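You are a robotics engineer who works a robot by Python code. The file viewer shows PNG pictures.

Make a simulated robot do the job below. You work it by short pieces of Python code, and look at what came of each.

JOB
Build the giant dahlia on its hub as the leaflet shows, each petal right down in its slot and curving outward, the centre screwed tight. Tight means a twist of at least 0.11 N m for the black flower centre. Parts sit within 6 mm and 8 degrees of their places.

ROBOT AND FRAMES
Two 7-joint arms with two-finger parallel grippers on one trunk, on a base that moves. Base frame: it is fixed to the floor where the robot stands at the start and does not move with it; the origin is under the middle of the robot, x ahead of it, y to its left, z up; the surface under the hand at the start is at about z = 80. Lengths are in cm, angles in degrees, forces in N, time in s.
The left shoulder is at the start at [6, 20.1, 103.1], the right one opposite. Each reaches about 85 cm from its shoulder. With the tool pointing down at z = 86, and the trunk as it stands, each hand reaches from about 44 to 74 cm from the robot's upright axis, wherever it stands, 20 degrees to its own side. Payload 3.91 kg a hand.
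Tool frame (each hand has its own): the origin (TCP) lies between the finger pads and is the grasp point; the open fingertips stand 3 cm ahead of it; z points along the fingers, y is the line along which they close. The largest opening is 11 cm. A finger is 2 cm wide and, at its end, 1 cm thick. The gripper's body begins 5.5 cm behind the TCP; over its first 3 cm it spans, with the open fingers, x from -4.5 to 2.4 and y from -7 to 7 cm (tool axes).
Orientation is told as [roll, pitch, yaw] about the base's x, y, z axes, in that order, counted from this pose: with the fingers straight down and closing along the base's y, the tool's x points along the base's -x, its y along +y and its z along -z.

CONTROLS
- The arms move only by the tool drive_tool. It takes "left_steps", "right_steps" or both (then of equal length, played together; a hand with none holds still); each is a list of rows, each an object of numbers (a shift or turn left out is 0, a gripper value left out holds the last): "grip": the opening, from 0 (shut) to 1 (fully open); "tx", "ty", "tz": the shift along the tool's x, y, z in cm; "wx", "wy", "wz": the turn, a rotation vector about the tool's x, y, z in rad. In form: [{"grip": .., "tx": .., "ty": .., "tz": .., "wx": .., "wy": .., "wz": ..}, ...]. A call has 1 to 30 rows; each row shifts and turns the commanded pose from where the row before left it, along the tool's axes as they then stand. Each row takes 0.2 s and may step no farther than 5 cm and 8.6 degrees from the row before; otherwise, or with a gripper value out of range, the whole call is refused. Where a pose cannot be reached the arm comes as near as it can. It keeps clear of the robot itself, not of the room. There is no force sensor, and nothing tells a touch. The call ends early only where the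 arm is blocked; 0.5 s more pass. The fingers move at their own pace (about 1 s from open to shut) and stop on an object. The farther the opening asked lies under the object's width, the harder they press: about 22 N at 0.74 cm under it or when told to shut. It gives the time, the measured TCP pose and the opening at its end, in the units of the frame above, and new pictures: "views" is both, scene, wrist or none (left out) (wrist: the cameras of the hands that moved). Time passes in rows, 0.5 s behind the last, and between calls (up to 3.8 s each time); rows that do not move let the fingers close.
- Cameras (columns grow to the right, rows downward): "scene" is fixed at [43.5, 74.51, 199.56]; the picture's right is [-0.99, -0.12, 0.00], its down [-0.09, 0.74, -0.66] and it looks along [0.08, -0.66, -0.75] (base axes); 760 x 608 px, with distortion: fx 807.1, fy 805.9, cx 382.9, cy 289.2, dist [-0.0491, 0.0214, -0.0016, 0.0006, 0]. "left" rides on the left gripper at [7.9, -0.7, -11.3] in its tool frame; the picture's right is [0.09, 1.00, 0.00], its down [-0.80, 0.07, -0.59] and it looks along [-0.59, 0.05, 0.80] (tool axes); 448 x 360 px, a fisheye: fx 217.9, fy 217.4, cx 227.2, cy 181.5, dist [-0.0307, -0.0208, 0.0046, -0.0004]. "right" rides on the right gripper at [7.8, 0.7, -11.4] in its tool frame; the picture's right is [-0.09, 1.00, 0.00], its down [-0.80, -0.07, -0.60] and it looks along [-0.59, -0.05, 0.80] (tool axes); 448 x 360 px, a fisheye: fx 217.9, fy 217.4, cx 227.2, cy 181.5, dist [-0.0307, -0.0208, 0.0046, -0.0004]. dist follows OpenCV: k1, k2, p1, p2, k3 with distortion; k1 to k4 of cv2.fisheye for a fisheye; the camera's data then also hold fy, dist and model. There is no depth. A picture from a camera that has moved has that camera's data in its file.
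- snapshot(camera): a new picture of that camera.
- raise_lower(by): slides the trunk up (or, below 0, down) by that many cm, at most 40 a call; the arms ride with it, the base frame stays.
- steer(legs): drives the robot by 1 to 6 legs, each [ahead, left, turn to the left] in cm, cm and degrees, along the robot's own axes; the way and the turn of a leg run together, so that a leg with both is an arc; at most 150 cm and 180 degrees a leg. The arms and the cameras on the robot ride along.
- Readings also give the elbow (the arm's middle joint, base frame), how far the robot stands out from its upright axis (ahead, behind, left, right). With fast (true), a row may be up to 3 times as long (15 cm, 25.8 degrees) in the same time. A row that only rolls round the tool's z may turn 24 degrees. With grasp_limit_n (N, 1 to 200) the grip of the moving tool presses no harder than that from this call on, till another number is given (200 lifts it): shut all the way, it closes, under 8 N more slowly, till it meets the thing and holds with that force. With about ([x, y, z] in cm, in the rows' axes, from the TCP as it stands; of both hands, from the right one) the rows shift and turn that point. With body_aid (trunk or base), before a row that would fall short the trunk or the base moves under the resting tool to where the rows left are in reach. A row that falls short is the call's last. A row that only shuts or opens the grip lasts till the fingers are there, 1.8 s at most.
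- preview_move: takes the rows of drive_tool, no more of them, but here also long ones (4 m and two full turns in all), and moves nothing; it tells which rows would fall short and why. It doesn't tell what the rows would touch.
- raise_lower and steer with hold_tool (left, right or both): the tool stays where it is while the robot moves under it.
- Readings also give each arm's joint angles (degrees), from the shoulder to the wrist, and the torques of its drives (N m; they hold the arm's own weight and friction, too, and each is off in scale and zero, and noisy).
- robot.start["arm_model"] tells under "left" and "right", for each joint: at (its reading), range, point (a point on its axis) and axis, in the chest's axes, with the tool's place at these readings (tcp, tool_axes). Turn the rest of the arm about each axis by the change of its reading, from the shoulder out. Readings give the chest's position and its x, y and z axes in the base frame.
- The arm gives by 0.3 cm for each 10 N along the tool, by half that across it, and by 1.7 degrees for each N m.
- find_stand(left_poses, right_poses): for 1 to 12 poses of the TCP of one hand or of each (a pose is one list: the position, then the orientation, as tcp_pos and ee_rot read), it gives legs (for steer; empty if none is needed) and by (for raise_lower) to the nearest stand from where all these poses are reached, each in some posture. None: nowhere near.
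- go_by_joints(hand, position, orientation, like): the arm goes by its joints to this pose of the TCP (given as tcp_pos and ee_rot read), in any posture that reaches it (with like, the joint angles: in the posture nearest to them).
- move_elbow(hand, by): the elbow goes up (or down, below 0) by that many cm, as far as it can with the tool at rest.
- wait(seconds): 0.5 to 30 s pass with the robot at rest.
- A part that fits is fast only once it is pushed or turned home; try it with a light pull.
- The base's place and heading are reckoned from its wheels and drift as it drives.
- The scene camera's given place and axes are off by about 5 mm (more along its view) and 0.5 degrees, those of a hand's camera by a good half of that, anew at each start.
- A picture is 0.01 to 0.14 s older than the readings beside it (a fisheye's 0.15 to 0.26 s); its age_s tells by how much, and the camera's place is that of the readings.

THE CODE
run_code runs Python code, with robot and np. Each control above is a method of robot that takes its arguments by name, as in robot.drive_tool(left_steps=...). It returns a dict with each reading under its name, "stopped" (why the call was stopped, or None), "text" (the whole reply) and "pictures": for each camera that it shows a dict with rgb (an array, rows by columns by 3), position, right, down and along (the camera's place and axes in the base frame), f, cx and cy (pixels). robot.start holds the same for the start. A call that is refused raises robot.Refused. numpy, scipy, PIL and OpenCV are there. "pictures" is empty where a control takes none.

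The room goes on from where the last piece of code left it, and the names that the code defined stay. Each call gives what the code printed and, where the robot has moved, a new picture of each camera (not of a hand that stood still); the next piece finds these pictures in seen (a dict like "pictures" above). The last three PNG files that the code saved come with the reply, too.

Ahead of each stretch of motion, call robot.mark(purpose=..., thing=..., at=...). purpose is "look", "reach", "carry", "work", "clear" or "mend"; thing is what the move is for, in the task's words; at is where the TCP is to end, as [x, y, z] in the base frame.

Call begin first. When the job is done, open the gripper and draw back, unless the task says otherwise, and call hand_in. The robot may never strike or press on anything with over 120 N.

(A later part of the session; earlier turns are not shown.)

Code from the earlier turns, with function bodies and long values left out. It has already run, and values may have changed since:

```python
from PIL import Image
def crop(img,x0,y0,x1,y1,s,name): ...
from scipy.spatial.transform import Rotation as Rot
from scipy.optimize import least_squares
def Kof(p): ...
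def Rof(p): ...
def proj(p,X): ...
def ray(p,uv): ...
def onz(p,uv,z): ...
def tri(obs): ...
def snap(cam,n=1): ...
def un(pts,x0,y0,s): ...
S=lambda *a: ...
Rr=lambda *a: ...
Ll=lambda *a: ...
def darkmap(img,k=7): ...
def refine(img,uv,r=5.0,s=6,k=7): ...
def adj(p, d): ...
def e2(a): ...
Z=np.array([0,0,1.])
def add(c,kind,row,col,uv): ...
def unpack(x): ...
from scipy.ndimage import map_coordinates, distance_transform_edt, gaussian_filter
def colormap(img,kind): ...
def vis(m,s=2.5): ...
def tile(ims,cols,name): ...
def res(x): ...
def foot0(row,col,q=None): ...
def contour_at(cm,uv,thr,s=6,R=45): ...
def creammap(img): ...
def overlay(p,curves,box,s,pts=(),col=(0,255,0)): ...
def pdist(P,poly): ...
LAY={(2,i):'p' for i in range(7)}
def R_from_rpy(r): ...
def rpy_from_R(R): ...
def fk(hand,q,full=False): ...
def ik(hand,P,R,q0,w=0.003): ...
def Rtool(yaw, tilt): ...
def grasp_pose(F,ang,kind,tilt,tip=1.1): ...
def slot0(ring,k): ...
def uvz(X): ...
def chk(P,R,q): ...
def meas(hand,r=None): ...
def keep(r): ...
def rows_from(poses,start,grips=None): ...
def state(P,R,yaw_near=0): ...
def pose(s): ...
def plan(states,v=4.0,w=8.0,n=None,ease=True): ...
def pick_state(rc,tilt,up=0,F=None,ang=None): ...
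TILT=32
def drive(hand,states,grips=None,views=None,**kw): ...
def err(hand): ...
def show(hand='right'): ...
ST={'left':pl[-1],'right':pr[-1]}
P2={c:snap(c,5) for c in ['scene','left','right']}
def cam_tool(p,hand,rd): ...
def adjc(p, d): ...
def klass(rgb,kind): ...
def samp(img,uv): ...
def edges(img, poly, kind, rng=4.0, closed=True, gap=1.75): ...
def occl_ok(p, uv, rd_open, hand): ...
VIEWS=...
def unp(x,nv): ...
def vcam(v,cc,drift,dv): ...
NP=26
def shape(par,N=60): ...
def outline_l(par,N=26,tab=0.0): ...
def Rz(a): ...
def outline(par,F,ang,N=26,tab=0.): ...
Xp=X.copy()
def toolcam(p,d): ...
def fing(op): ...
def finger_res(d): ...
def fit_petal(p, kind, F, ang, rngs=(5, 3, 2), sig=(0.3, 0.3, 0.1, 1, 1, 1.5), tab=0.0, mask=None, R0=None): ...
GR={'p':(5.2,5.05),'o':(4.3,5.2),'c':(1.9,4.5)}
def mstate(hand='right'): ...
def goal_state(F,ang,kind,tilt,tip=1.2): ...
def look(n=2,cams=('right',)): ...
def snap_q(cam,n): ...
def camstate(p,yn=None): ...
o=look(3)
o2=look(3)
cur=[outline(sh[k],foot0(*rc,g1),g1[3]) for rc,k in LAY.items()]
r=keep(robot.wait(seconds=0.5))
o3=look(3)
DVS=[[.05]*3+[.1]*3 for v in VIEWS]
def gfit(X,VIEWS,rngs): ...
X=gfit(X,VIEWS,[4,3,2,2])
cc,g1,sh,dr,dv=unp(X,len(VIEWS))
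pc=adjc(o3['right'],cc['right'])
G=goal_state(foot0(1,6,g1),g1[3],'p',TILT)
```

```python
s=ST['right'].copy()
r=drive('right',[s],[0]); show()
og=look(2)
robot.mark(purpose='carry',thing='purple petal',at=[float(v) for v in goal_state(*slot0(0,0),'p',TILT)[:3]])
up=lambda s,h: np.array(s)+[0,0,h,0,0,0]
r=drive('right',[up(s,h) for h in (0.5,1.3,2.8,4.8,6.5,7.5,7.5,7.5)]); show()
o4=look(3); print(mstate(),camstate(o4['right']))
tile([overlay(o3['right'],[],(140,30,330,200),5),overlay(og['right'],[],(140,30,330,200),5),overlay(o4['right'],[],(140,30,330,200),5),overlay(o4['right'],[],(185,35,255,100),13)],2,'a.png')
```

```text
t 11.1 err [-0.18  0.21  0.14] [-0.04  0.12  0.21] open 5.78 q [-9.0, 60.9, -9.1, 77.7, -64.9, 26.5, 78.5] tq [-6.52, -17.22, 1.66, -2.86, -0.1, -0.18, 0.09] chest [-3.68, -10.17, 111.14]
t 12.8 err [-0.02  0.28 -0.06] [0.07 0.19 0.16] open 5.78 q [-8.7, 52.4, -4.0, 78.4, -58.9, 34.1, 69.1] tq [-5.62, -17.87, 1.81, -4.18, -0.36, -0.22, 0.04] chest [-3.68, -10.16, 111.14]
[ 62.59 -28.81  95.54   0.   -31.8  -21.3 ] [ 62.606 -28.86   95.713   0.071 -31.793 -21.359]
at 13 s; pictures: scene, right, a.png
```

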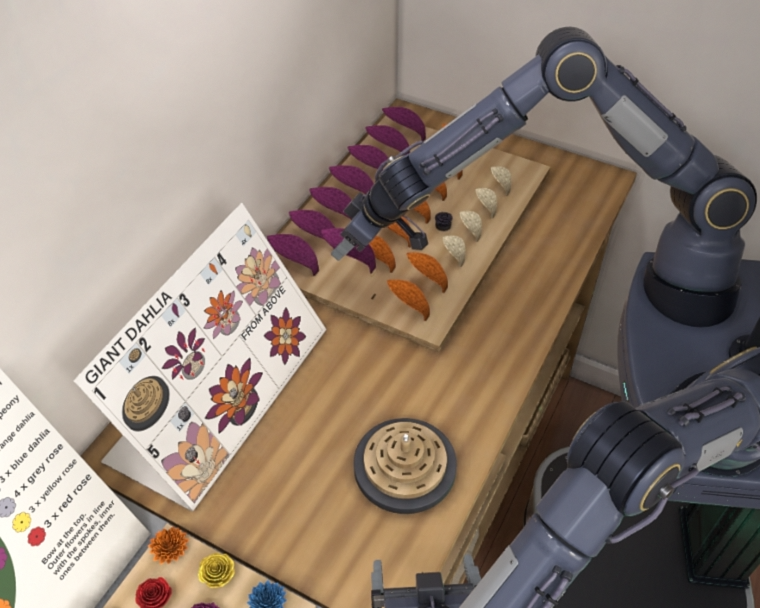

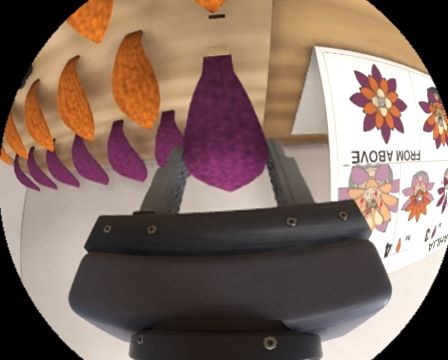

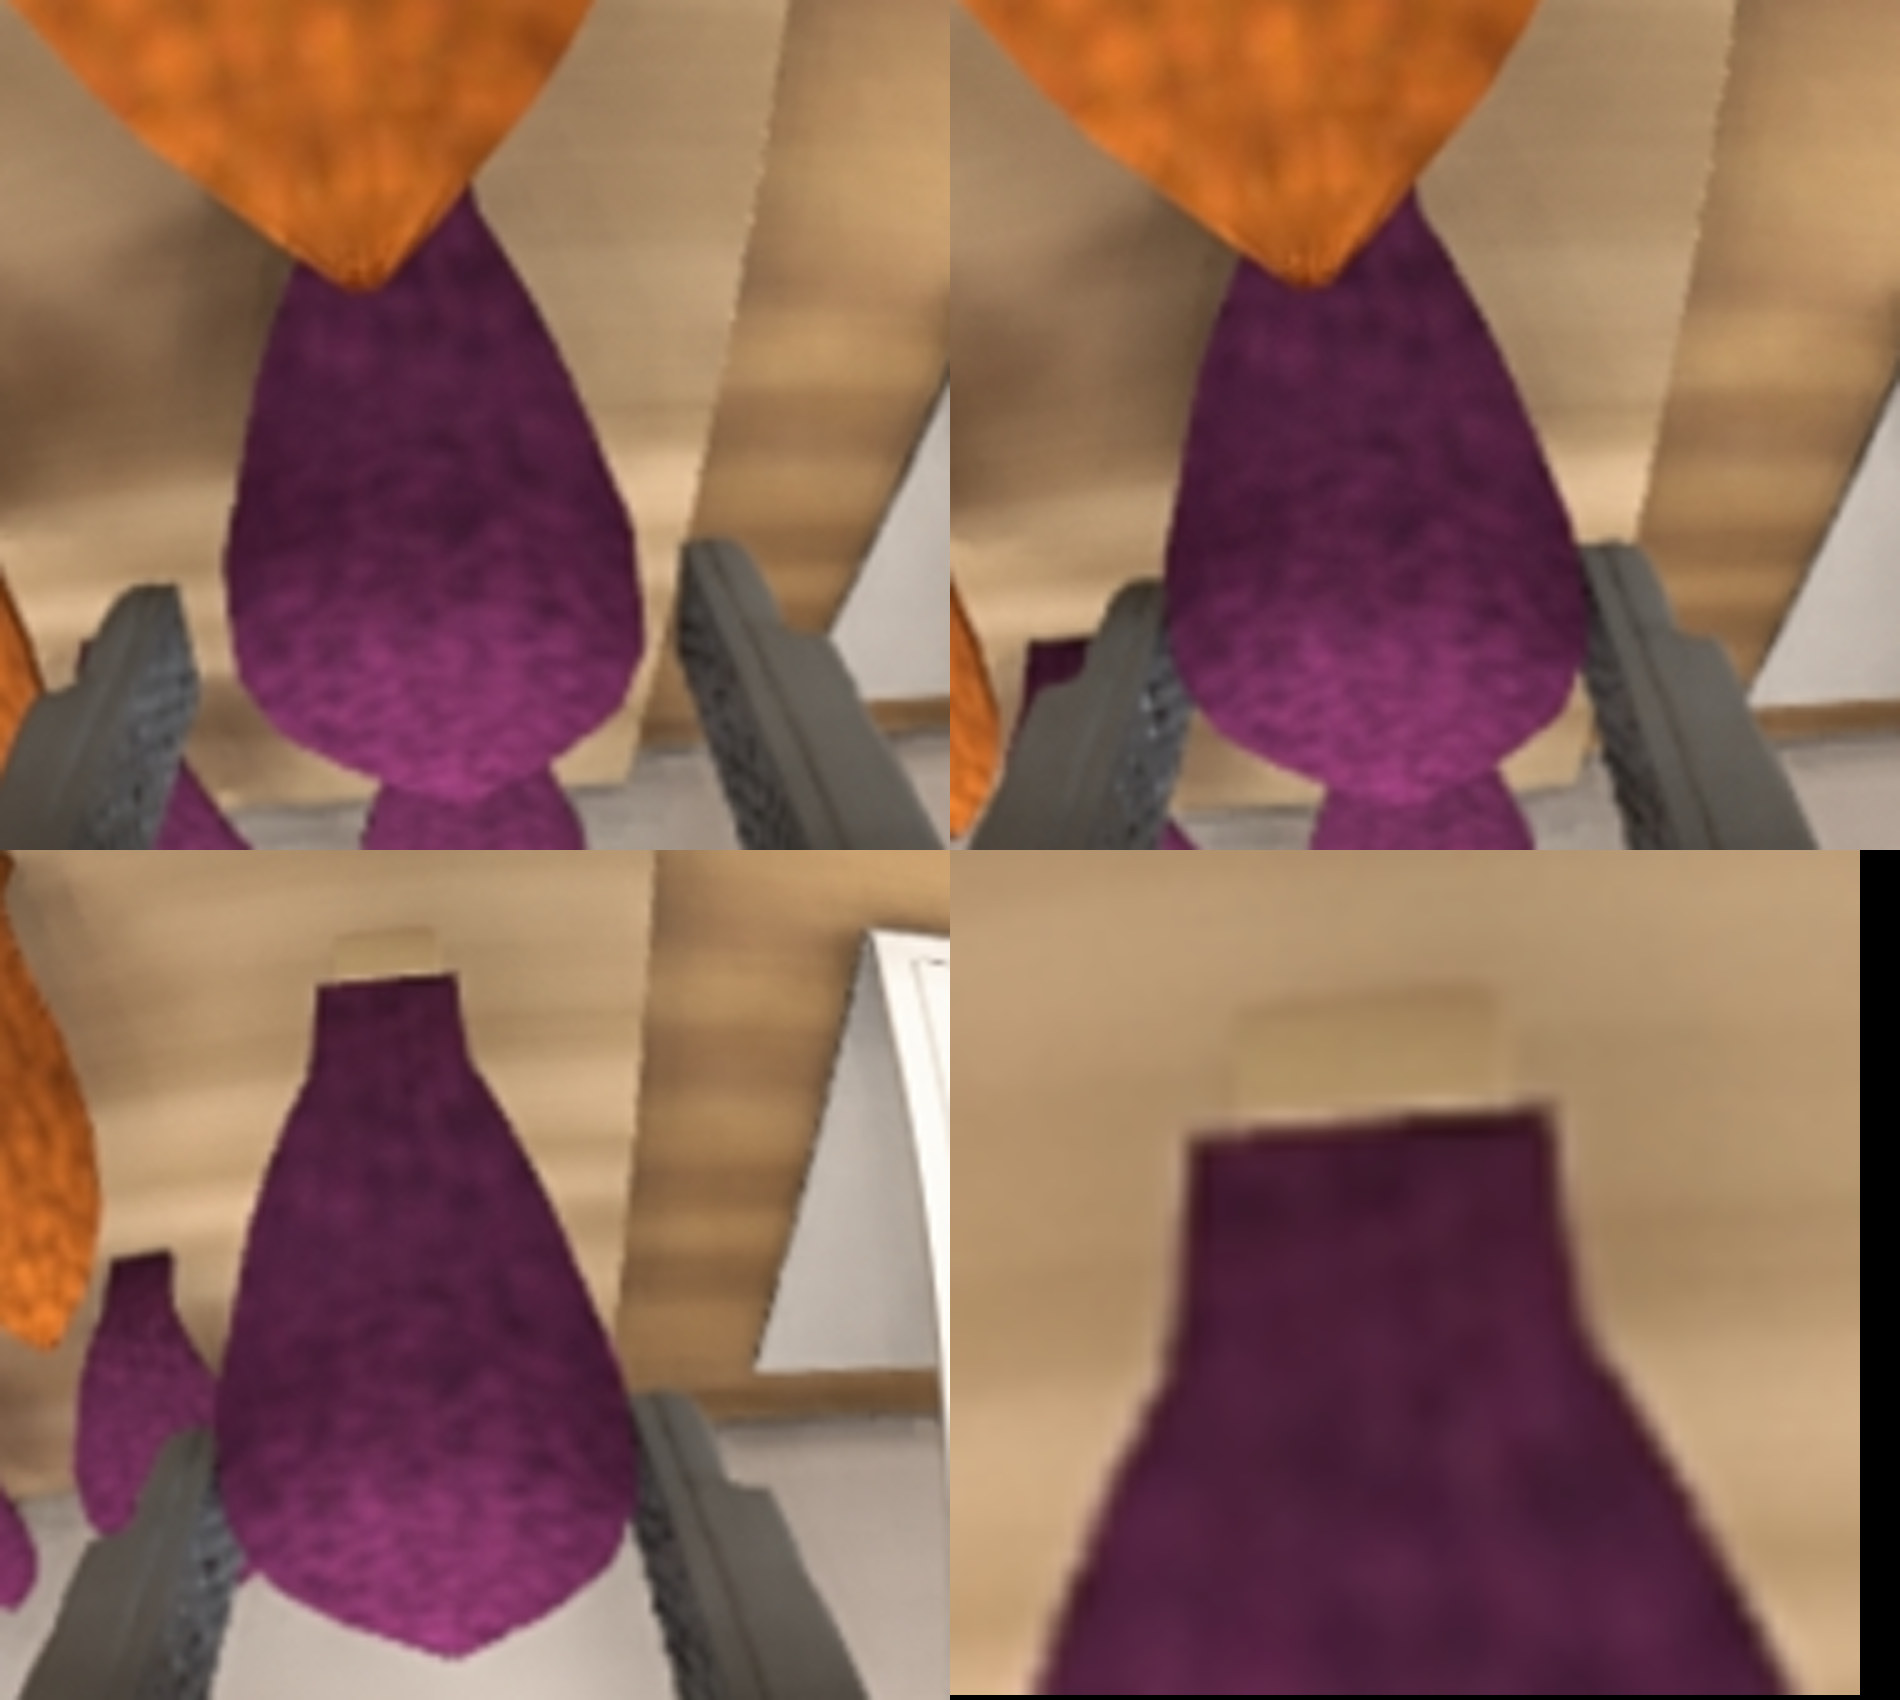

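```python
def tcam(p): return toolcam(p,cc['right'])
def petal_in_tool(F,ang,s):
    P,R=pose(s); return R.T@(F-P),R.T@Rz(ang)
Ft,Rt_=petal_in_tool(foot0(1,6,g1),g1[3],camstate(o3['right'])); print(Ft)
def fit_inhand(p,kind,Ft,Rt_,rngs=(6,4,2,2),sig=(.15,.15,.15,4,6,4)):
    L=outline_l(sh[kind],40); piv=np.array([GR[kind][0],0,GR[kind][1]]); x=np.zeros(6); c=tcam(p)
    def T(x):
        R=Rt_@Rot.from_rotvec(np.radians(x[3:])).as_matrix(); return Ft+Rt_@(piv+x[:3])-R@piv,R
    W=lambda x:T(x)[0]+L@T(x)[1].T
    for rng in rngs:
        uv=proj(c,W(x)); n,pt,ok=edges(p['rgb'],uv,kind,rng); ok[[-2,-6]]=False
        def rs(x):
            A=W(x)[ok]; d=np.linalg.norm(A-c['position'],axis=1)
            r=((proj(c,A)-pt[ok])*n[ok]).sum(1)+0.1*c['f']/d
            return np.r_[np.sign(r)*np.sqrt(0.5*(np.sqrt(1+(r/.5)**2)-1))*1.5,x/sig]
        f=least_squares(rs,x); x=f.x
    return x,int(ok.sum()),float(np.median(np.abs(f.fun))),T(x),W(x)
ims=[]
for oo in (o3,og,o4):
    x,n,m,T,W=fit_inhand(oo['right'],'p',Ft,Rt_); print(x,n,m,T[0])
    ims.append(overlay(tcam(oo['right']),[W],(160,30,300,200),5))
c=tcam(o4['right'])
def on_tabplane(c,T,uv,a=-0.1):
    d=ray(c,uv)@T[1]; o_=T[1].T@(c['position']-T[0]); return o_+d*((a-o_[0])/d[:,0])[:,None]
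print(on_tabplane(c,T,un([(1230-950,1003-850),(1495-950,982-850),(1232-950,1125-850),(1510-950,1105-850),(1187-950,1130-850),(1556-950,1100-850)],185,35,13)))
pc=adjc(o4['right'],cc['right'])
sl=refine(o4['right']['rgb'],[(217,17)],9); print('tray slot',onz(pc,sl,81.53),foot0(1,6,g1))
ims.append(overlay(o4['right'],[],(195,5,245,65),14))
tile(ims,2,'a.png')
```

```text
[7.179 0.085 3.441]
[ 0.03   0.034  0.031 -0.236  0.174  0.021] 62 0.384389434364227 [7.142 0.096 3.409]
[-0.056 -0.073  0.127 -0.346  0.661 -0.147] 61 0.36797416839866953 [ 7.176 -0.006  3.222]
[-0.03  -0.085  0.116  0.279  0.059 -0.196] 78 0.387146561619245 [7.144 0.042 3.319]
[[-0.1   -0.717 -1.274]
 [-0.1    0.684 -1.229]
 [-0.1   -0.672 -0.022]
 [-0.1    0.708  0.034]
 [-0.1   -0.899 -0.024]
 [-0.1    0.936  0.017]]
tray slot [[ 58.785 -27.24   81.53 ]] [ 58.568 -27.225  81.527]
at 13 s; pictures: a.png
```

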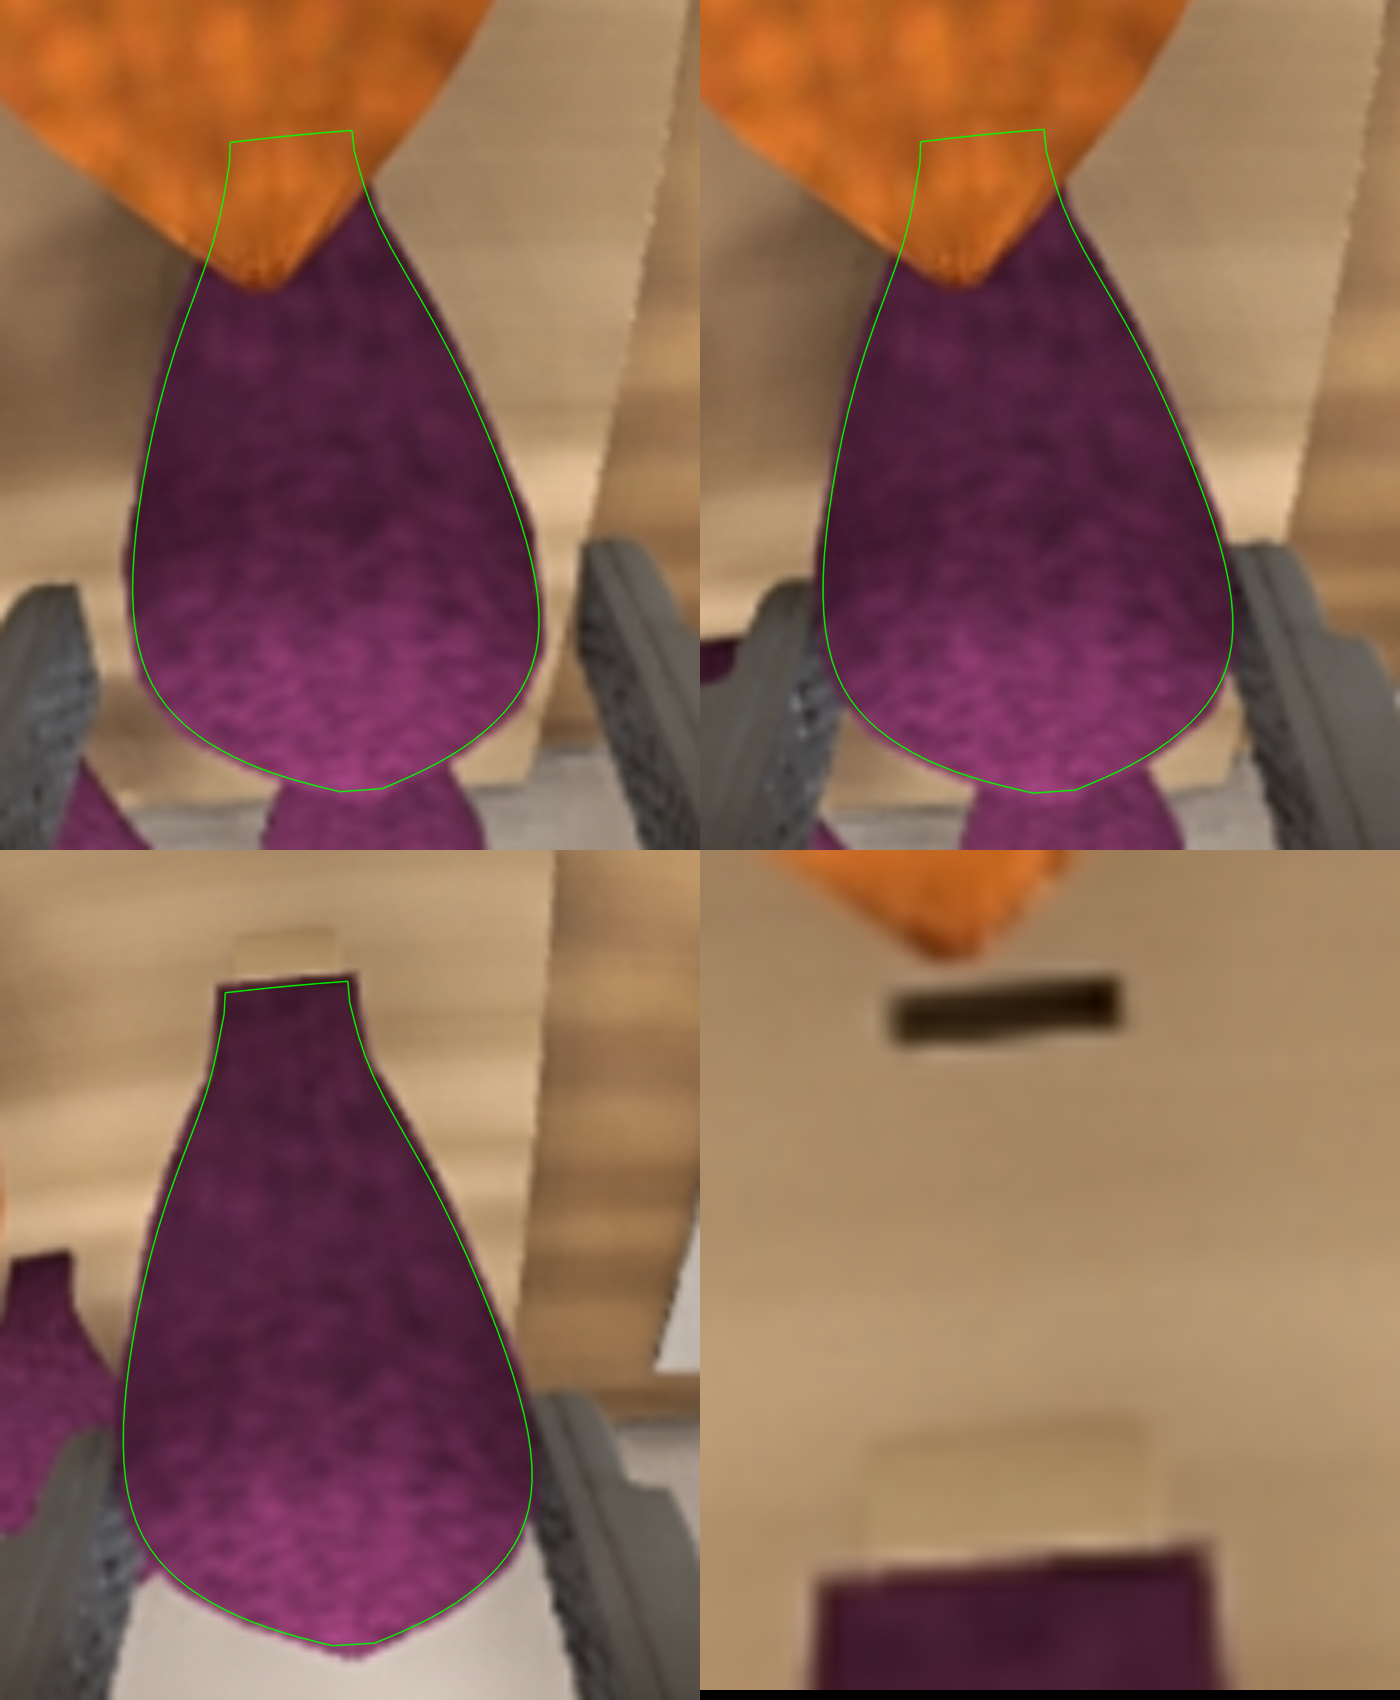

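```python
x,n,m,TH,W=fit_inhand(o4['right'],'p',Ft,Rt_)
HUB=np.array([48.45+.05,7.99-.1,-13.85,82.9,84.35,85.75,5.79,3.78,2.0])
def slot(ring,k,H=None):
    H=HUB if H is None else H; ang=H[2]+45*k
    return np.array([H[0],H[1],H[3+ring]])+e2(ang)*H[6+ring],ang
AOFF=0.12
def place_state(Sl,ang,T,h=0.):
    # tool state that puts the held petal's foot h above the slot
    R=Rz(ang)@T[1].T; P=Sl-e2(ang)*AOFF+Z*h-R@T[0]
    return state(P,R,ang)
G=place_state(*slot(0,0),TH,2.4); print(G)
s=ST['right']; mid=(s+G)/2; mid[2]=96.5; mid[0]-=1
pts=plan([s,mid,up(G,2.5),G],v=4)
print(np.array(pts)[:,:3].T)
r=drive('right',pts+[pts[-1]]*2); show()
o5=look(3,('right','left','scene')); print(mstate(),camstate(o5['right']))
def slot_curves(H=None,rings=(0,1,2)):
    c=[]
    for ring in rings:
        for k in RK[ring]:
            Sl,a=slot(ring,k,H); c.append(Sl+np.array([[-.16,-.73,0],[-.16,.73,0],[.16,.73,0],[.16,-.73,0]])@Rz(a).T)
    return c
RK={0:list(range(-3,5)),1:[k+.5 for k in range(-4,4)],2:[-2,0,2,4]}
pc=adjc(o5['right'],cc['right'])
Image.fromarray(overlay(pc,slot_curves(),(110,0,330,130),6)).save('a.png')
Image.fromarray(overlay(adjc(o5['left'],cc['left']),slot_curves(),(170,55,320,185),8)).save('b.png')
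```

```text
[ 58.167   5.537  91.914  -0.586 -32.18  -13.353]
[[ 62.08   61.252  60.512  59.888  59.41   59.07   58.789  58.537  58.307  58.167  58.167]
 [-26.893 -23.208 -19.495 -15.756 -11.995  -8.219  -4.442  -0.669   3.081   5.537   5.537]
 [ 95.871  96.197  96.388  96.477  96.5    96.445  96.287  96.009  95.509  93.431  91.914]]
t 15.5 err [0.01 0.41 0.27] [ 0.1  -0.25  0.05] open 5.78 q [-37.6, 81.3, 1.8, 47.8, -55.2, 54.4, 80.9] tq [-4.99, -21.33, 1.61, -5.16, -0.35, 0.1, -0.08] chest [-3.67, -10.07, 111.04]
[ 58.18   5.95  92.18  -0.4  -32.4  -13.4 ] [ 58.086   5.91   92.085  -0.422 -32.415 -13.339]
at 16 s; pictures: scene, right, a.png, b.png
```

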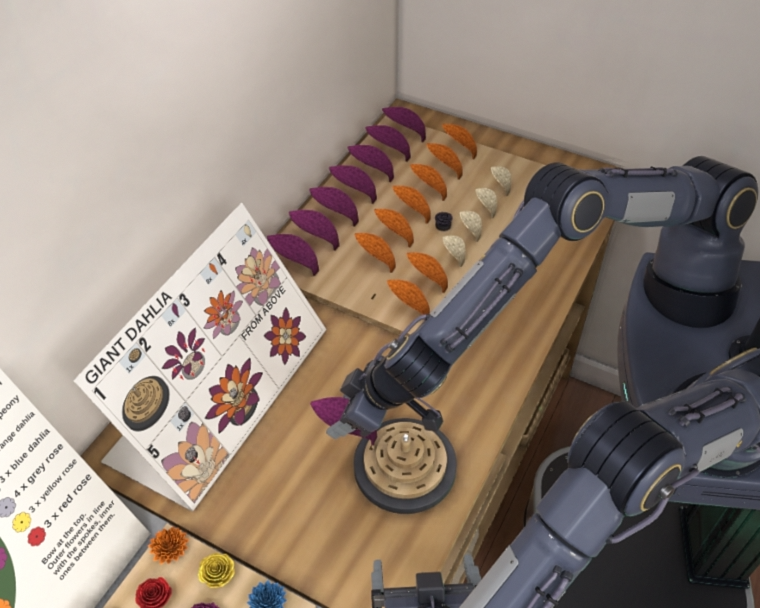

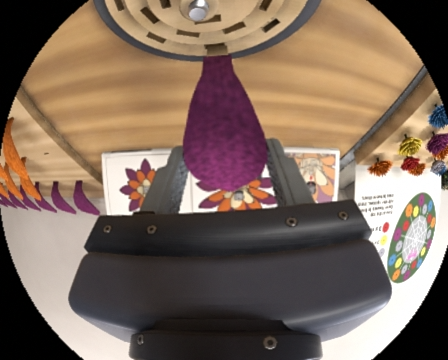

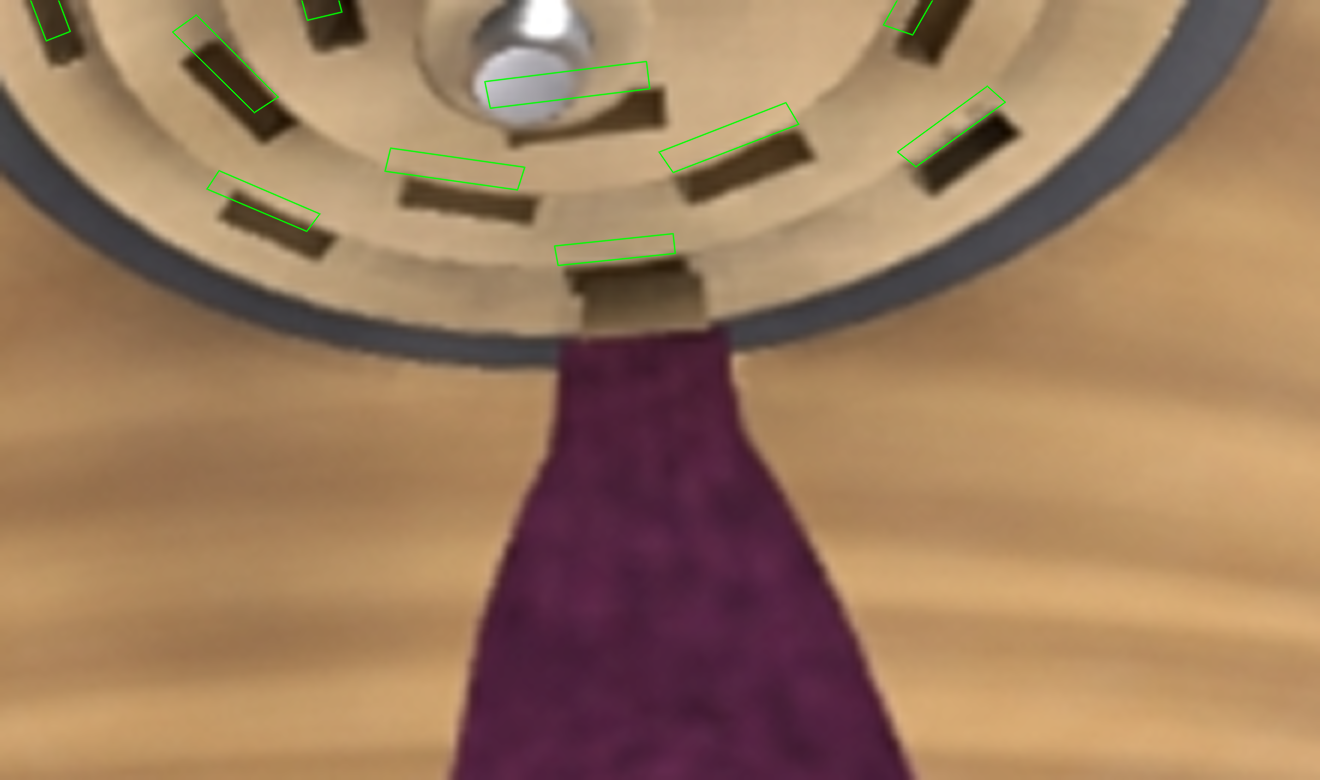

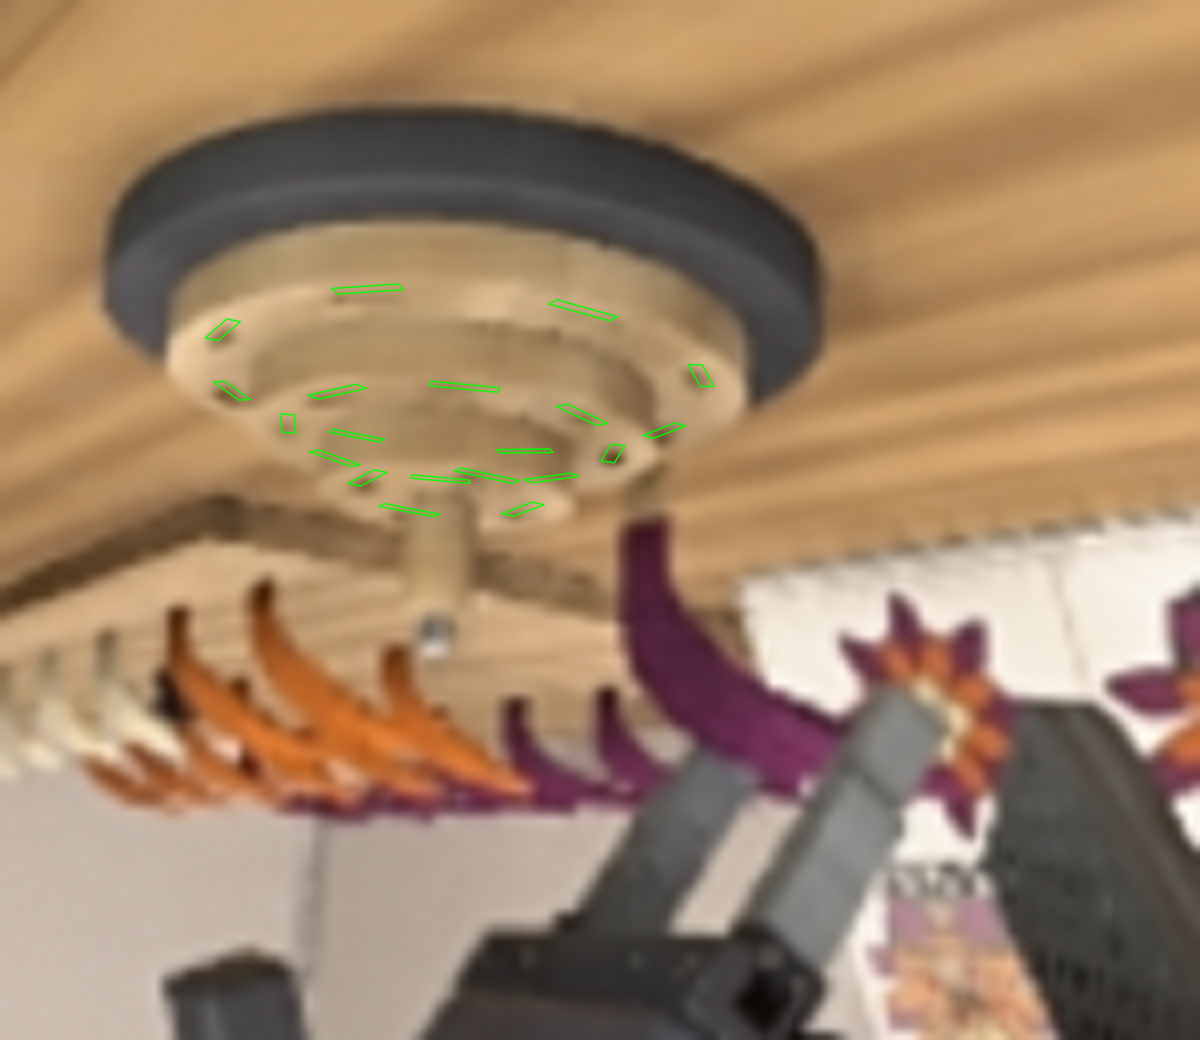

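```python
SLW,SLT=0.75,0.2
def slot_pts(H,ring,k,hw,ht):
    Sl,a=slot(ring,k,H)
    ys=np.linspace(-.7,.7,5)
    L=np.r_[np.c_[-ht*np.ones(5),ys*hw],np.c_[ht*np.ones(5),ys*hw],[[0,-hw],[0,hw]]]
    Tn=np.r_[np.tile([0,1.],(10,1)),np.tile([1.,0],(2,1))]; Nn=np.r_[np.tile([-1.,0],(5,1)),np.tile([1.,0],(5,1)),[[0,-1],[0,1]]]
    f=lambda A:np.c_[A,np.zeros(len(A))]@Rz(a).T
    return Sl+f(L),f(Tn),f(Nn)
def woodlike(c):
    c=c+1.; return (c[...,1]/c[...,0]>0.72)&(c[...,1]/c[...,0]<0.9)&(c[...,2]/c[...,0]<0.75)
def dark_edges(p,A,Tn,Nn,rng):
    uv=proj(p,A); t=proj(p,A+.01*Tn)-uv; t/=np.linalg.norm(t,axis=1)[:,None]; n=np.c_[t[:,1],-t[:,0]]
    n*=np.sign(((proj(p,A+.01*Nn)-uv)*n).sum(1))[:,None]
    st=.25; G=6; s=np.arange(-rng-G*st,rng+G*st+1e-6,st); pr=samp(p['rgb'],uv[:,None]+s[None,:,None]*n[:,None]); g=pr[...,0]
    ok=np.zeros(len(A),bool); off=np.zeros(len(A))
    for i in range(len(A)):
        if not(2<uv[i,0]<p['rgb'].shape[1]-3 and 2<uv[i,1]<p['rgb'].shape[0]-3): continue
        j=np.arange(G,len(s)-G); d=g[i,j+3]-g[i,j-3]; k=j[d.argmax()]
        ci,co=g[i,k-G:k].min(),g[i,k+G]
        if ci>0.62*co or not woodlike(pr[i,k+G]) or pr[i,k-4,2]>pr[i,k-4,1]*1.0: continue
        a=(g[i,k-G:k+G+1]-ci)/(co-ci); m=np.where((a[:-1]<.5)&(a[1:]>=.5))[0]
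        if len(m)==0: continue
        m=m[np.abs(m-G).argmin()]; off[i]=s[k-G+m]+st*(.5-a[m])/(a[m+1]-a[m]); ok[i]=True
    return n,uv+off[:,None]*n,ok
def rob(r,c=.4): return np.sign(r)*c*np.sqrt(2*(np.sqrt(1+(r/c)**2)-1))
FILLED=set()
def hub_all(H,hw,ht,skip=()):
    o=[slot_pts(H,ring,k,hw,ht) for ring in RK for k in RK[ring] if (ring,k) not in FILLED and (ring,k) not in skip]
    return [np.concatenate(a) for a in zip(*o)]
def hub_mod(H,x):
    H=H.copy(); H[:2]+=x[:2]; H[3:6]+=x[2]; H[2]+=x[3]; return H
def hub_coarse(p,H,skip=(),R=0.6,zs=(0,)):
    dm=gaussian_filter(darkmap(p['rgb'],11),0.8); best=(-1,None)
    C=np.array([slot(r,k,H)[0]+e2(slot(r,k,H)[1]+90)*y for r in RK for k in RK[r] if (r,k) not in FILLED and (r,k) not in skip for y in(-.6,-.3,0,.3,.6)])
    for dz in zs:
      for dx in np.arange(-R,R+.01,.06):
        for dy in np.arange(-R,R+.01,.06):
            uv=proj(p,C+[dx,dy,dz]); v=map_coordinates(dm,[uv[:,1],uv[:,0]],order=1).sum()
            if v>best[0]: best=(v,np.array([dx,dy,dz,0]))
    return best[1]
def fit_hub(p,H,skip=(),sig=(.5,.5,.3,.5),rngs=(2.5,1.5,1.5),geom=False,coarse=True):
    x=np.r_[hub_coarse(p,H,skip) if coarse else np.zeros(4),np.zeros(9)]
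    def M(x):
        Hn=hub_mod(H,x); Hn[4:6]+=x[4:6]; Hn[7:9]+=x[6:8]; return Hn,SLW+x[8],SLT+x[9]
    sg=np.r_[sig,[.05]*4+[.1]*2 if geom else [1e-4]*6,[.1]*3]
    for rng in rngs:
        pa=adjc(p,np.r_[0,0,0,x[10:13]]); A,Tn,Nn=hub_all(*M(x),skip); n,pt,ok=dark_edges(pa,A,Tn,Nn,rng)
        f=least_squares(lambda x:np.r_[rob(((proj(adjc(p,np.r_[0,0,0,x[10:13]]),hub_all(*M(x),skip)[0][ok])-pt[ok])*n[ok]).sum(1))/.25,x/sg],x,x_scale=sg); x=f.x
    sd=np.sqrt(np.diag(np.linalg.inv(f.jac.T@f.jac)))
    return dict(x=x,H=M(x)[0],n=int(ok.sum()),med=float(np.median(np.abs(f.fun[:ok.sum()]))*.25),sd=sd,pts=pt[ok],cam=adjc(p,np.r_[0,0,0,x[10:13]]))
fh=fit_hub(pc,HUB,skip=[(0,0)],geom=True); print(fh['x'],fh['sd'],fh['n'],fh['med'],fh['H'],sep='\n')
Image.fromarray(overlay(fh['cam'],slot_curves(fh['H']),(100,0,330,80),6,pts=fh['pts'])).save('a.png')
x,n,m,TH,W=fit_inhand(o5['right'],'p',Ft,Rt_); print(x,n,m,TH[0])
def rel(o,fh,T,ring,k):
    # foot of the held petal in the slot's axes (outward, sideways, up), from one picture
    c=tcam(o['right']); Fc=Rof(c)@(T[0]-c['position']); Rc=Rof(c)@T[1]
    Rw=Rof(fh['cam']).T; Fw=fh['cam']['position']+Rw@Fc; Sl,a=slot(ring,k,fh['H'])
    Rr=Rz(a).T@Rw@Rc
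    return Rz(a).T@(Fw-Sl)+[AOFF,0,0],np.degrees(Rot.from_matrix(Rr).as_rotvec())
print(rel(o5,fh,TH,0,0))
```

```text
[ 0.341  0.034  0.185  0.264  0.009 -0.035 -0.001  0.009 -0.018  0.037  0.056 -0.004  0.027]
[0.024 0.022 0.019 0.125 0.032 0.035 0.014 0.014 0.005 0.003 0.09  0.095 0.077]
83
0.11587067769529691
[ 48.841   7.924 -13.586  83.085  84.544  85.9     5.79    3.779   2.009]
[-0.025 -0.109  0.084  0.245 -1.326 -0.408] 78 0.5017029943147233 [7.119 0.035 3.52 ]
(array([-0.345,  0.21 ,  2.204]), array([ 0.135, -1.566, -0.385]))
at 16 s; pictures: a.png
```

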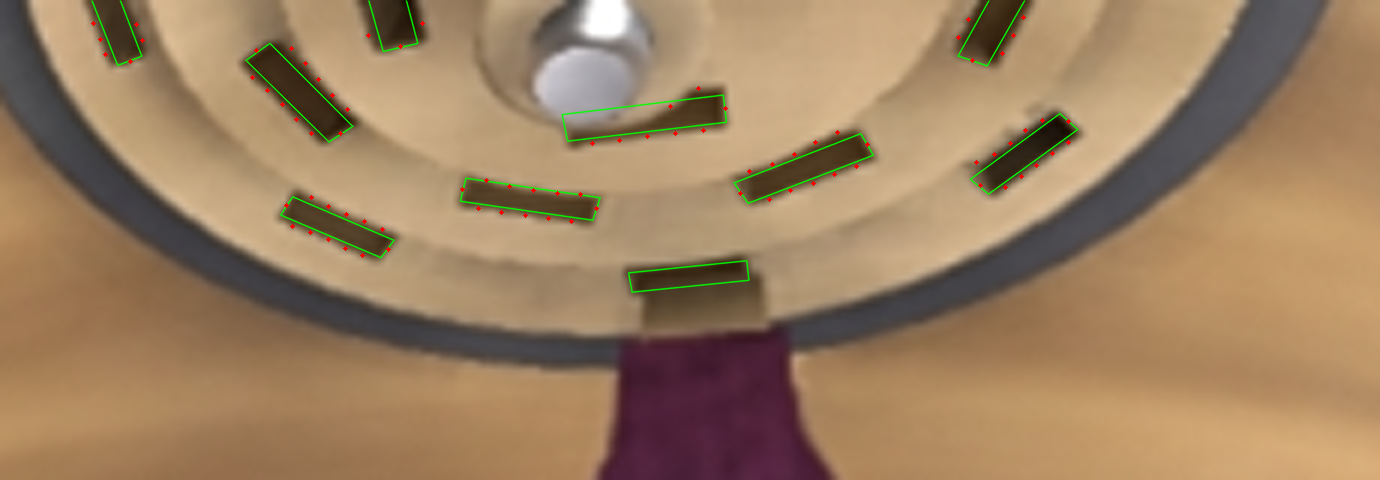

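```python
SLW,SLT=0.732,0.235
HUB=fh['H'].copy()
TPL={}
def make_template(p,kind,T,rng=3):
    c=tcam(p); L=outline_l(sh[kind],50)
    # denser along the foot edge and across the tip
    w0=sh[kind][6]; tipL,tipR=L[49],L[50]
    bot=np.r_[[[0,-w0,.4]],[[0,y,.1] for y in np.linspace(-w0,w0,11)],[[0,w0,.4]]]
    L=np.r_[L[:50],[(tipL+tipR)/2],L[50:100],bot]
    W=T[0]+L@T[1].T; uv=proj(c,W); n,pt,ok=edges(p['rgb'],uv,kind,rng); ok[[-2,-12]]=False
    pt[~ok]=uv[~ok]+n[~ok]*(0.1*c['f']/np.linalg.norm(W[~ok]-c['position'],axis=1))[:,None]
    d=np.linalg.norm(W-c['position'],axis=1); W2=c['position']+ray(c,pt)*d[:,None]
    TPL[kind]=((W2-T[0])@T[1],ok.copy()); return W2
def fit_tpl(p,kind,T0,rngs=(5,3,1.5,1.5),sig=(.15,.15,.15,3,4,3),extra=None):
    L,ok0=TPL[kind]; piv=np.array([GR[kind][0],0,GR[kind][1]]); x=np.zeros(6); c=tcam(p)
    def T(x):
        R=T0[1]@Rot.from_rotvec(np.radians(x[3:])).as_matrix(); return T0[0]+T0[1]@(piv+x[:3])-R@piv,R
    W=lambda x:T(x)[0]+L@T(x)[1].T
    for rng in rngs:
        uv=proj(c,W(x)); n,pt,ok=edges(p['rgb'],uv,kind,rng); ok&=ok0
        if extra is not None: ok&=extra(L,uv)
        def rs(x):
            r=((proj(c,W(x)[ok])-pt[ok])*n[ok]).sum(1)
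            cs=max(rng/8,.2); r=np.sign(r)*cs*np.sqrt(np.log1p((r/cs)**2))
            return np.r_[r/.2,x/sig]
        f=least_squares(rs,x,x_scale=sig); x=f.x
    return dict(x=x,n=int(ok.sum()),med=float(np.median(np.abs(f.fun[:ok.sum()]))*.2),T=T(x),W=W(x),pts=pt[ok])
x,n,m,T4,W=fit_inhand(o4['right'],'p',Ft,Rt_)
make_template(o4['right'],'p',T4); TREF={'p':T4}
for oo in(o3,og,o4,o5):
    ft=fit_tpl(oo['right'],'p',T4); print(ft['x'],ft['n'],round(ft['med'],3),ft['T'][0])
fh=fit_hub(pc,HUB,skip=[(0,0)]); print(fh['x'][:4],rel(o5,fh,ft['T'],0,0))
# left camera: register on the hub, then fit the petal
pl_=adjc(o5['left'],cc['left'])
def circ(H,r,z,a0=0,a1=360,n=72): return np.array([[H[0],H[1],z]])+np.array([e2(a) for a in np.linspace(a0,a1,n)])*r
cv=[circ(HUB,8.4,80.2),circ(HUB,8.4,81.7),circ(HUB,6.9,81.7),circ(HUB,6.9,HUB[3]),circ(HUB,4.85,HUB[4]),circ(HUB,3.0,HUB[5]),circ(HUB,.8,89),circ(HUB,.4,90.2)]
Rw=Rof(fh['cam']).T; c=tcam(o5['right']); T=ft['T']
Fw=fh['cam']['position']+Rw@Rof(c)@(T[0]-c['position']); RW=Rw@Rof(c)@T[1]
tile([overlay(pl_,cv+[Fw+outline_l(sh['p'])@RW.T],(175,60,295,170),8),overlay(fh['cam'],cv,(80,0,340,90),4),overlay(adjc(o5['scene'],cc['scene']),cv+slot_curves(),(345,405,465,520),8)],2,'a.png')
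```

```text
[ 0.041  0.144 -0.051 -0.743  0.61   0.312] 69 0.139 [7.152 0.092 3.308]
[-0.015  0.002  0.006 -0.12   0.375 -0.008] 70 0.082 [7.164 0.034 3.26 ]
[ 0.     0.001  0.001 -0.008  0.014 -0.002] 105 0.007 [7.144 0.042 3.317]
[ 0.007  0.001 -0.019 -0.076 -0.348  0.027] 98 0.094 [7.139 0.035 3.382]
[ 0.002 -0.     0.001  0.017] (array([-0.436,  0.21 ,  2.31 ]), array([ 0.089, -0.534, -0.154]))
at 16 s; pictures: none, as the robot has not moved
```

View /workdir/runs/start0/a.png

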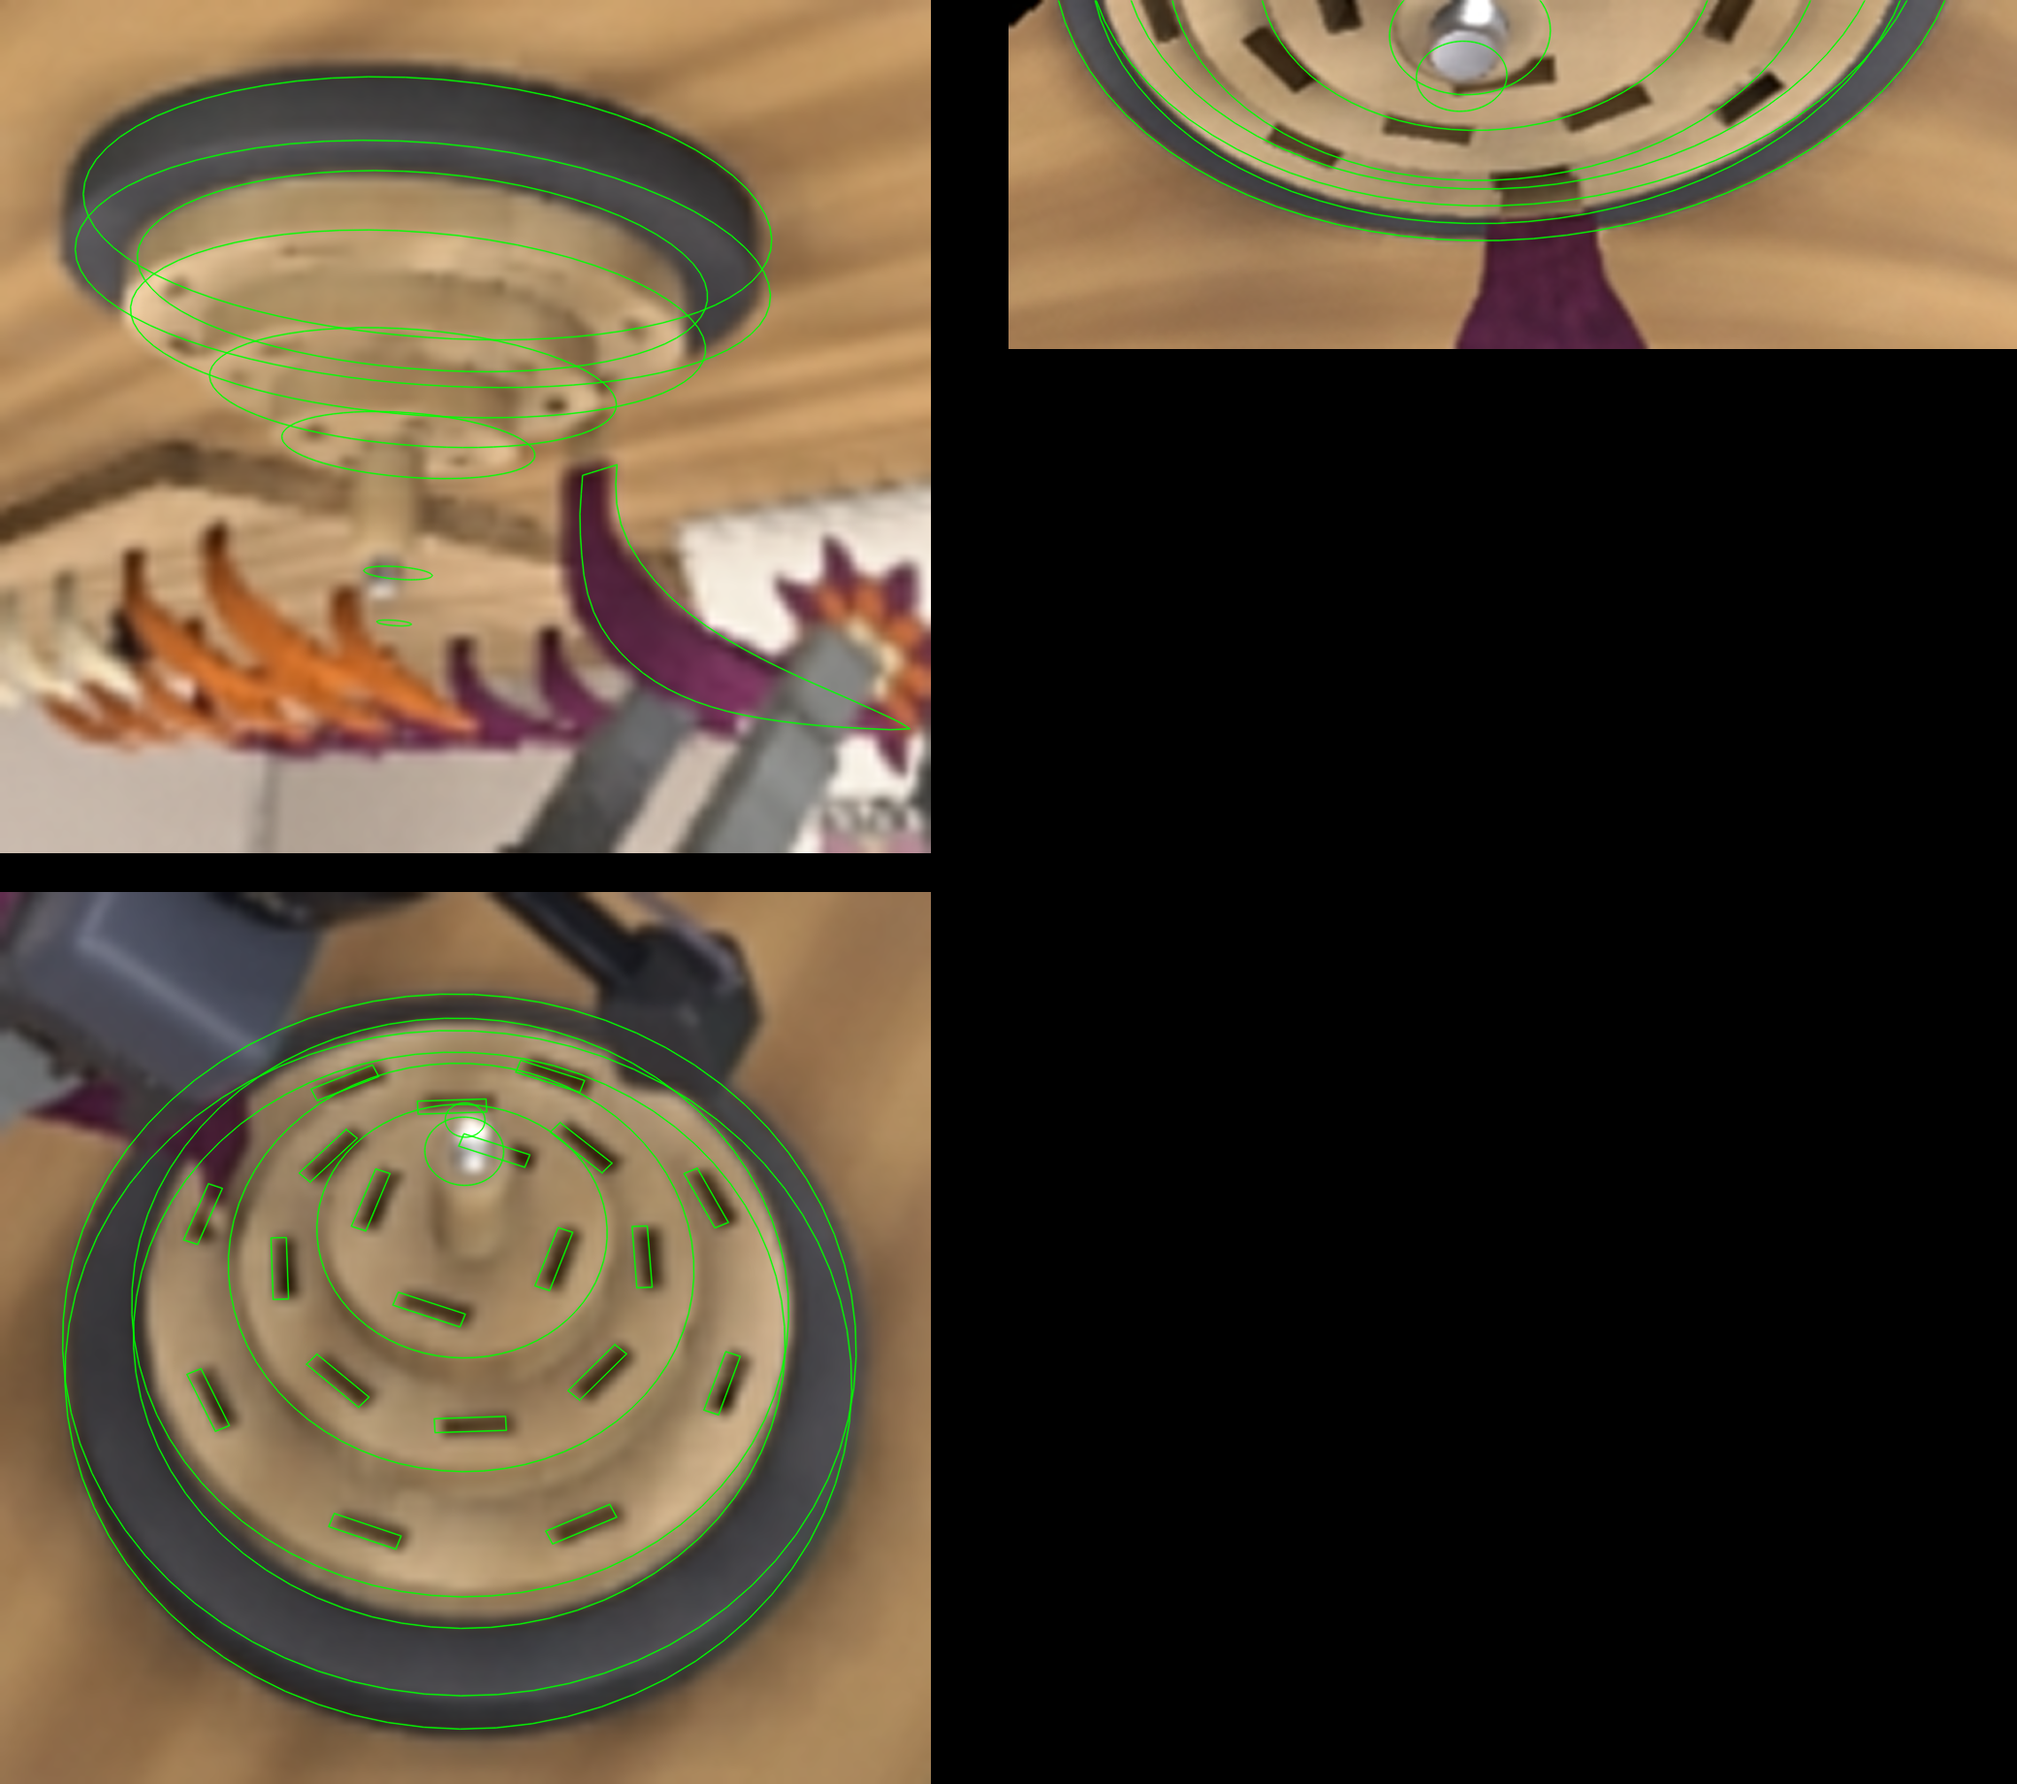

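```python
o5b=look(6,('left',)); pl_=adjc(o5b['left'],cc['left']); im=pl_['rgb'].astype(float)
def cross(row,a,b,ch=1):
    g=im[row,a:b+1,ch]; m=(g[:2].mean()+g[-2:].mean())/2
    for i in range(len(g)-1):
        if (g[i]-m)*(g[i+1]-m)<=0: return a+i+(m-g[i])/(g[i+1]-g[i])
def az(uv):
    d=ray(pl_,uv); return np.degrees(np.arctan2(d[:,1],d[:,0]))
Lh=[(cross(r_,179,187,0),r_) for r_ in range(84,94)]; Rh=[(cross(r_,269,277,0),r_) for r_ in range(88,96)]
print(az(Lh),az(Rh))
Ln=[(cross(r_,244,250),r_) for r_ in range(122,126)]; Rn=[(cross(r_,251,257),r_) for r_ in range(121,126)]
print(az(Ln),az(Rn))
C=pl_['position']; azw=lambda X:np.degrees(np.arctan2(X[1]-C[1],X[0]-C[0]))
print('hub model',azw(HUB),'dist',np.hypot(*(HUB[:2]-C[:2])),'foot model',azw(Fw),np.hypot(*(Fw[:2]-C[:2])),Fw)
```

```text
[-91.173 -91.19  -91.202 -91.196 -91.137 -91.072 -91.024 -90.982 -90.944 -90.898] [-66.136 -66.088 -66.052 -66.045 -66.056 -66.043 -66.027 -66.024]
[-72.663 -72.637 -72.613 -72.588] [-71.003 -71.013 -70.997 -70.974 -70.953]
hub model -78.07358884735144 dist 39.093472562449726 foot model -71.3997588366861 41.43863941916611 [53.98   6.899 85.396]
at 16 s; pictures: none, as the robot has not moved
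```

```python
def corrected(d,rv,ang,h,T,s=None,rot=True):
    # command that takes the foot from offset d (slot axes) to h above the slot; turns about the foot
    s=ST['right'] if s is None else s; P,R=pose(s); Ff=P+R@T[0]
    Rn=Rz(ang)@Rot.from_rotvec(-np.radians(rv)).as_matrix()@Rz(ang).T@R if rot else R
    return state(Ff+Rz(ang)@(np.array([0,0,h])-d)-Rn@T[0],Rn,s[5])
def measure(ring,k,kind,T,n=2,skip=True,cams=('right',),T0=None):
    o=look(n,cams); pc=adjc(o['right'],cc['right'])
    fh=fit_hub(pc,HUB,skip=[(ring,k)] if skip else ()); ft=fit_tpl(o['right'],kind,T)
    d,rv=rel(o,fh,T,ring,k); d2,rv2=rel(o,fh,ft['T'],ring,k)
    print('hub',fh['x'][:4],fh['n'],round(fh['med'],2),'| inhand',ft['x'],ft['n'],round(ft['med'],2)); print('   rel',d,rv,'| refit',d2,rv2)
    o.update(fh=fh,ft=ft,d=d,rv=rv,d2=d2,rv2=rv2); return o
d,rv=rel(o5,fh,T4,0,0); print(d,rv)
ang=slot(0,0)[1]
G=corrected(d,rv,ang,1.45,T4,rot=False); s=ST['right']
r=drive('right',[s+(G-s)*np.array([.7,.7,.5,.7,.7,.7]),G,G,G]); show()
o6=measure(0,0,'p',T4,cams=('right','left'))
tile([overlay(o6['right'],[],(175,15,265,85),10),overlay(o6['left'],[],(215,85,305,155),10)],2,'a.png')
```

```text
[-0.474  0.217  2.36 ] [ 0.166 -0.186 -0.18 ]
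t 16.6 err [-0.18  0.3   0.13] [ 0.1  -0.25  0.05] open 5.78 q [-37.1, 82.3, 1.5, 47.3, -55.4, 53.6, 80.8] tq [-4.93, -21.06, 1.61, -5.08, -0.33, 0.1, -0.06] chest [-3.67, -10.07, 111.04]
hub [0.06  0.073 0.037 0.015] 82 0.17 | inhand [-0.007  0.004  0.003 -0.056  0.036 -0.001] 101 0.05
   rel [-0.081  0.072  1.37 ] [ 0.307 -0.167 -0.107] | refit [-0.091  0.071  1.376] [ 0.251 -0.131 -0.108]
at 17 s; pictures: scene, right, a.png
```

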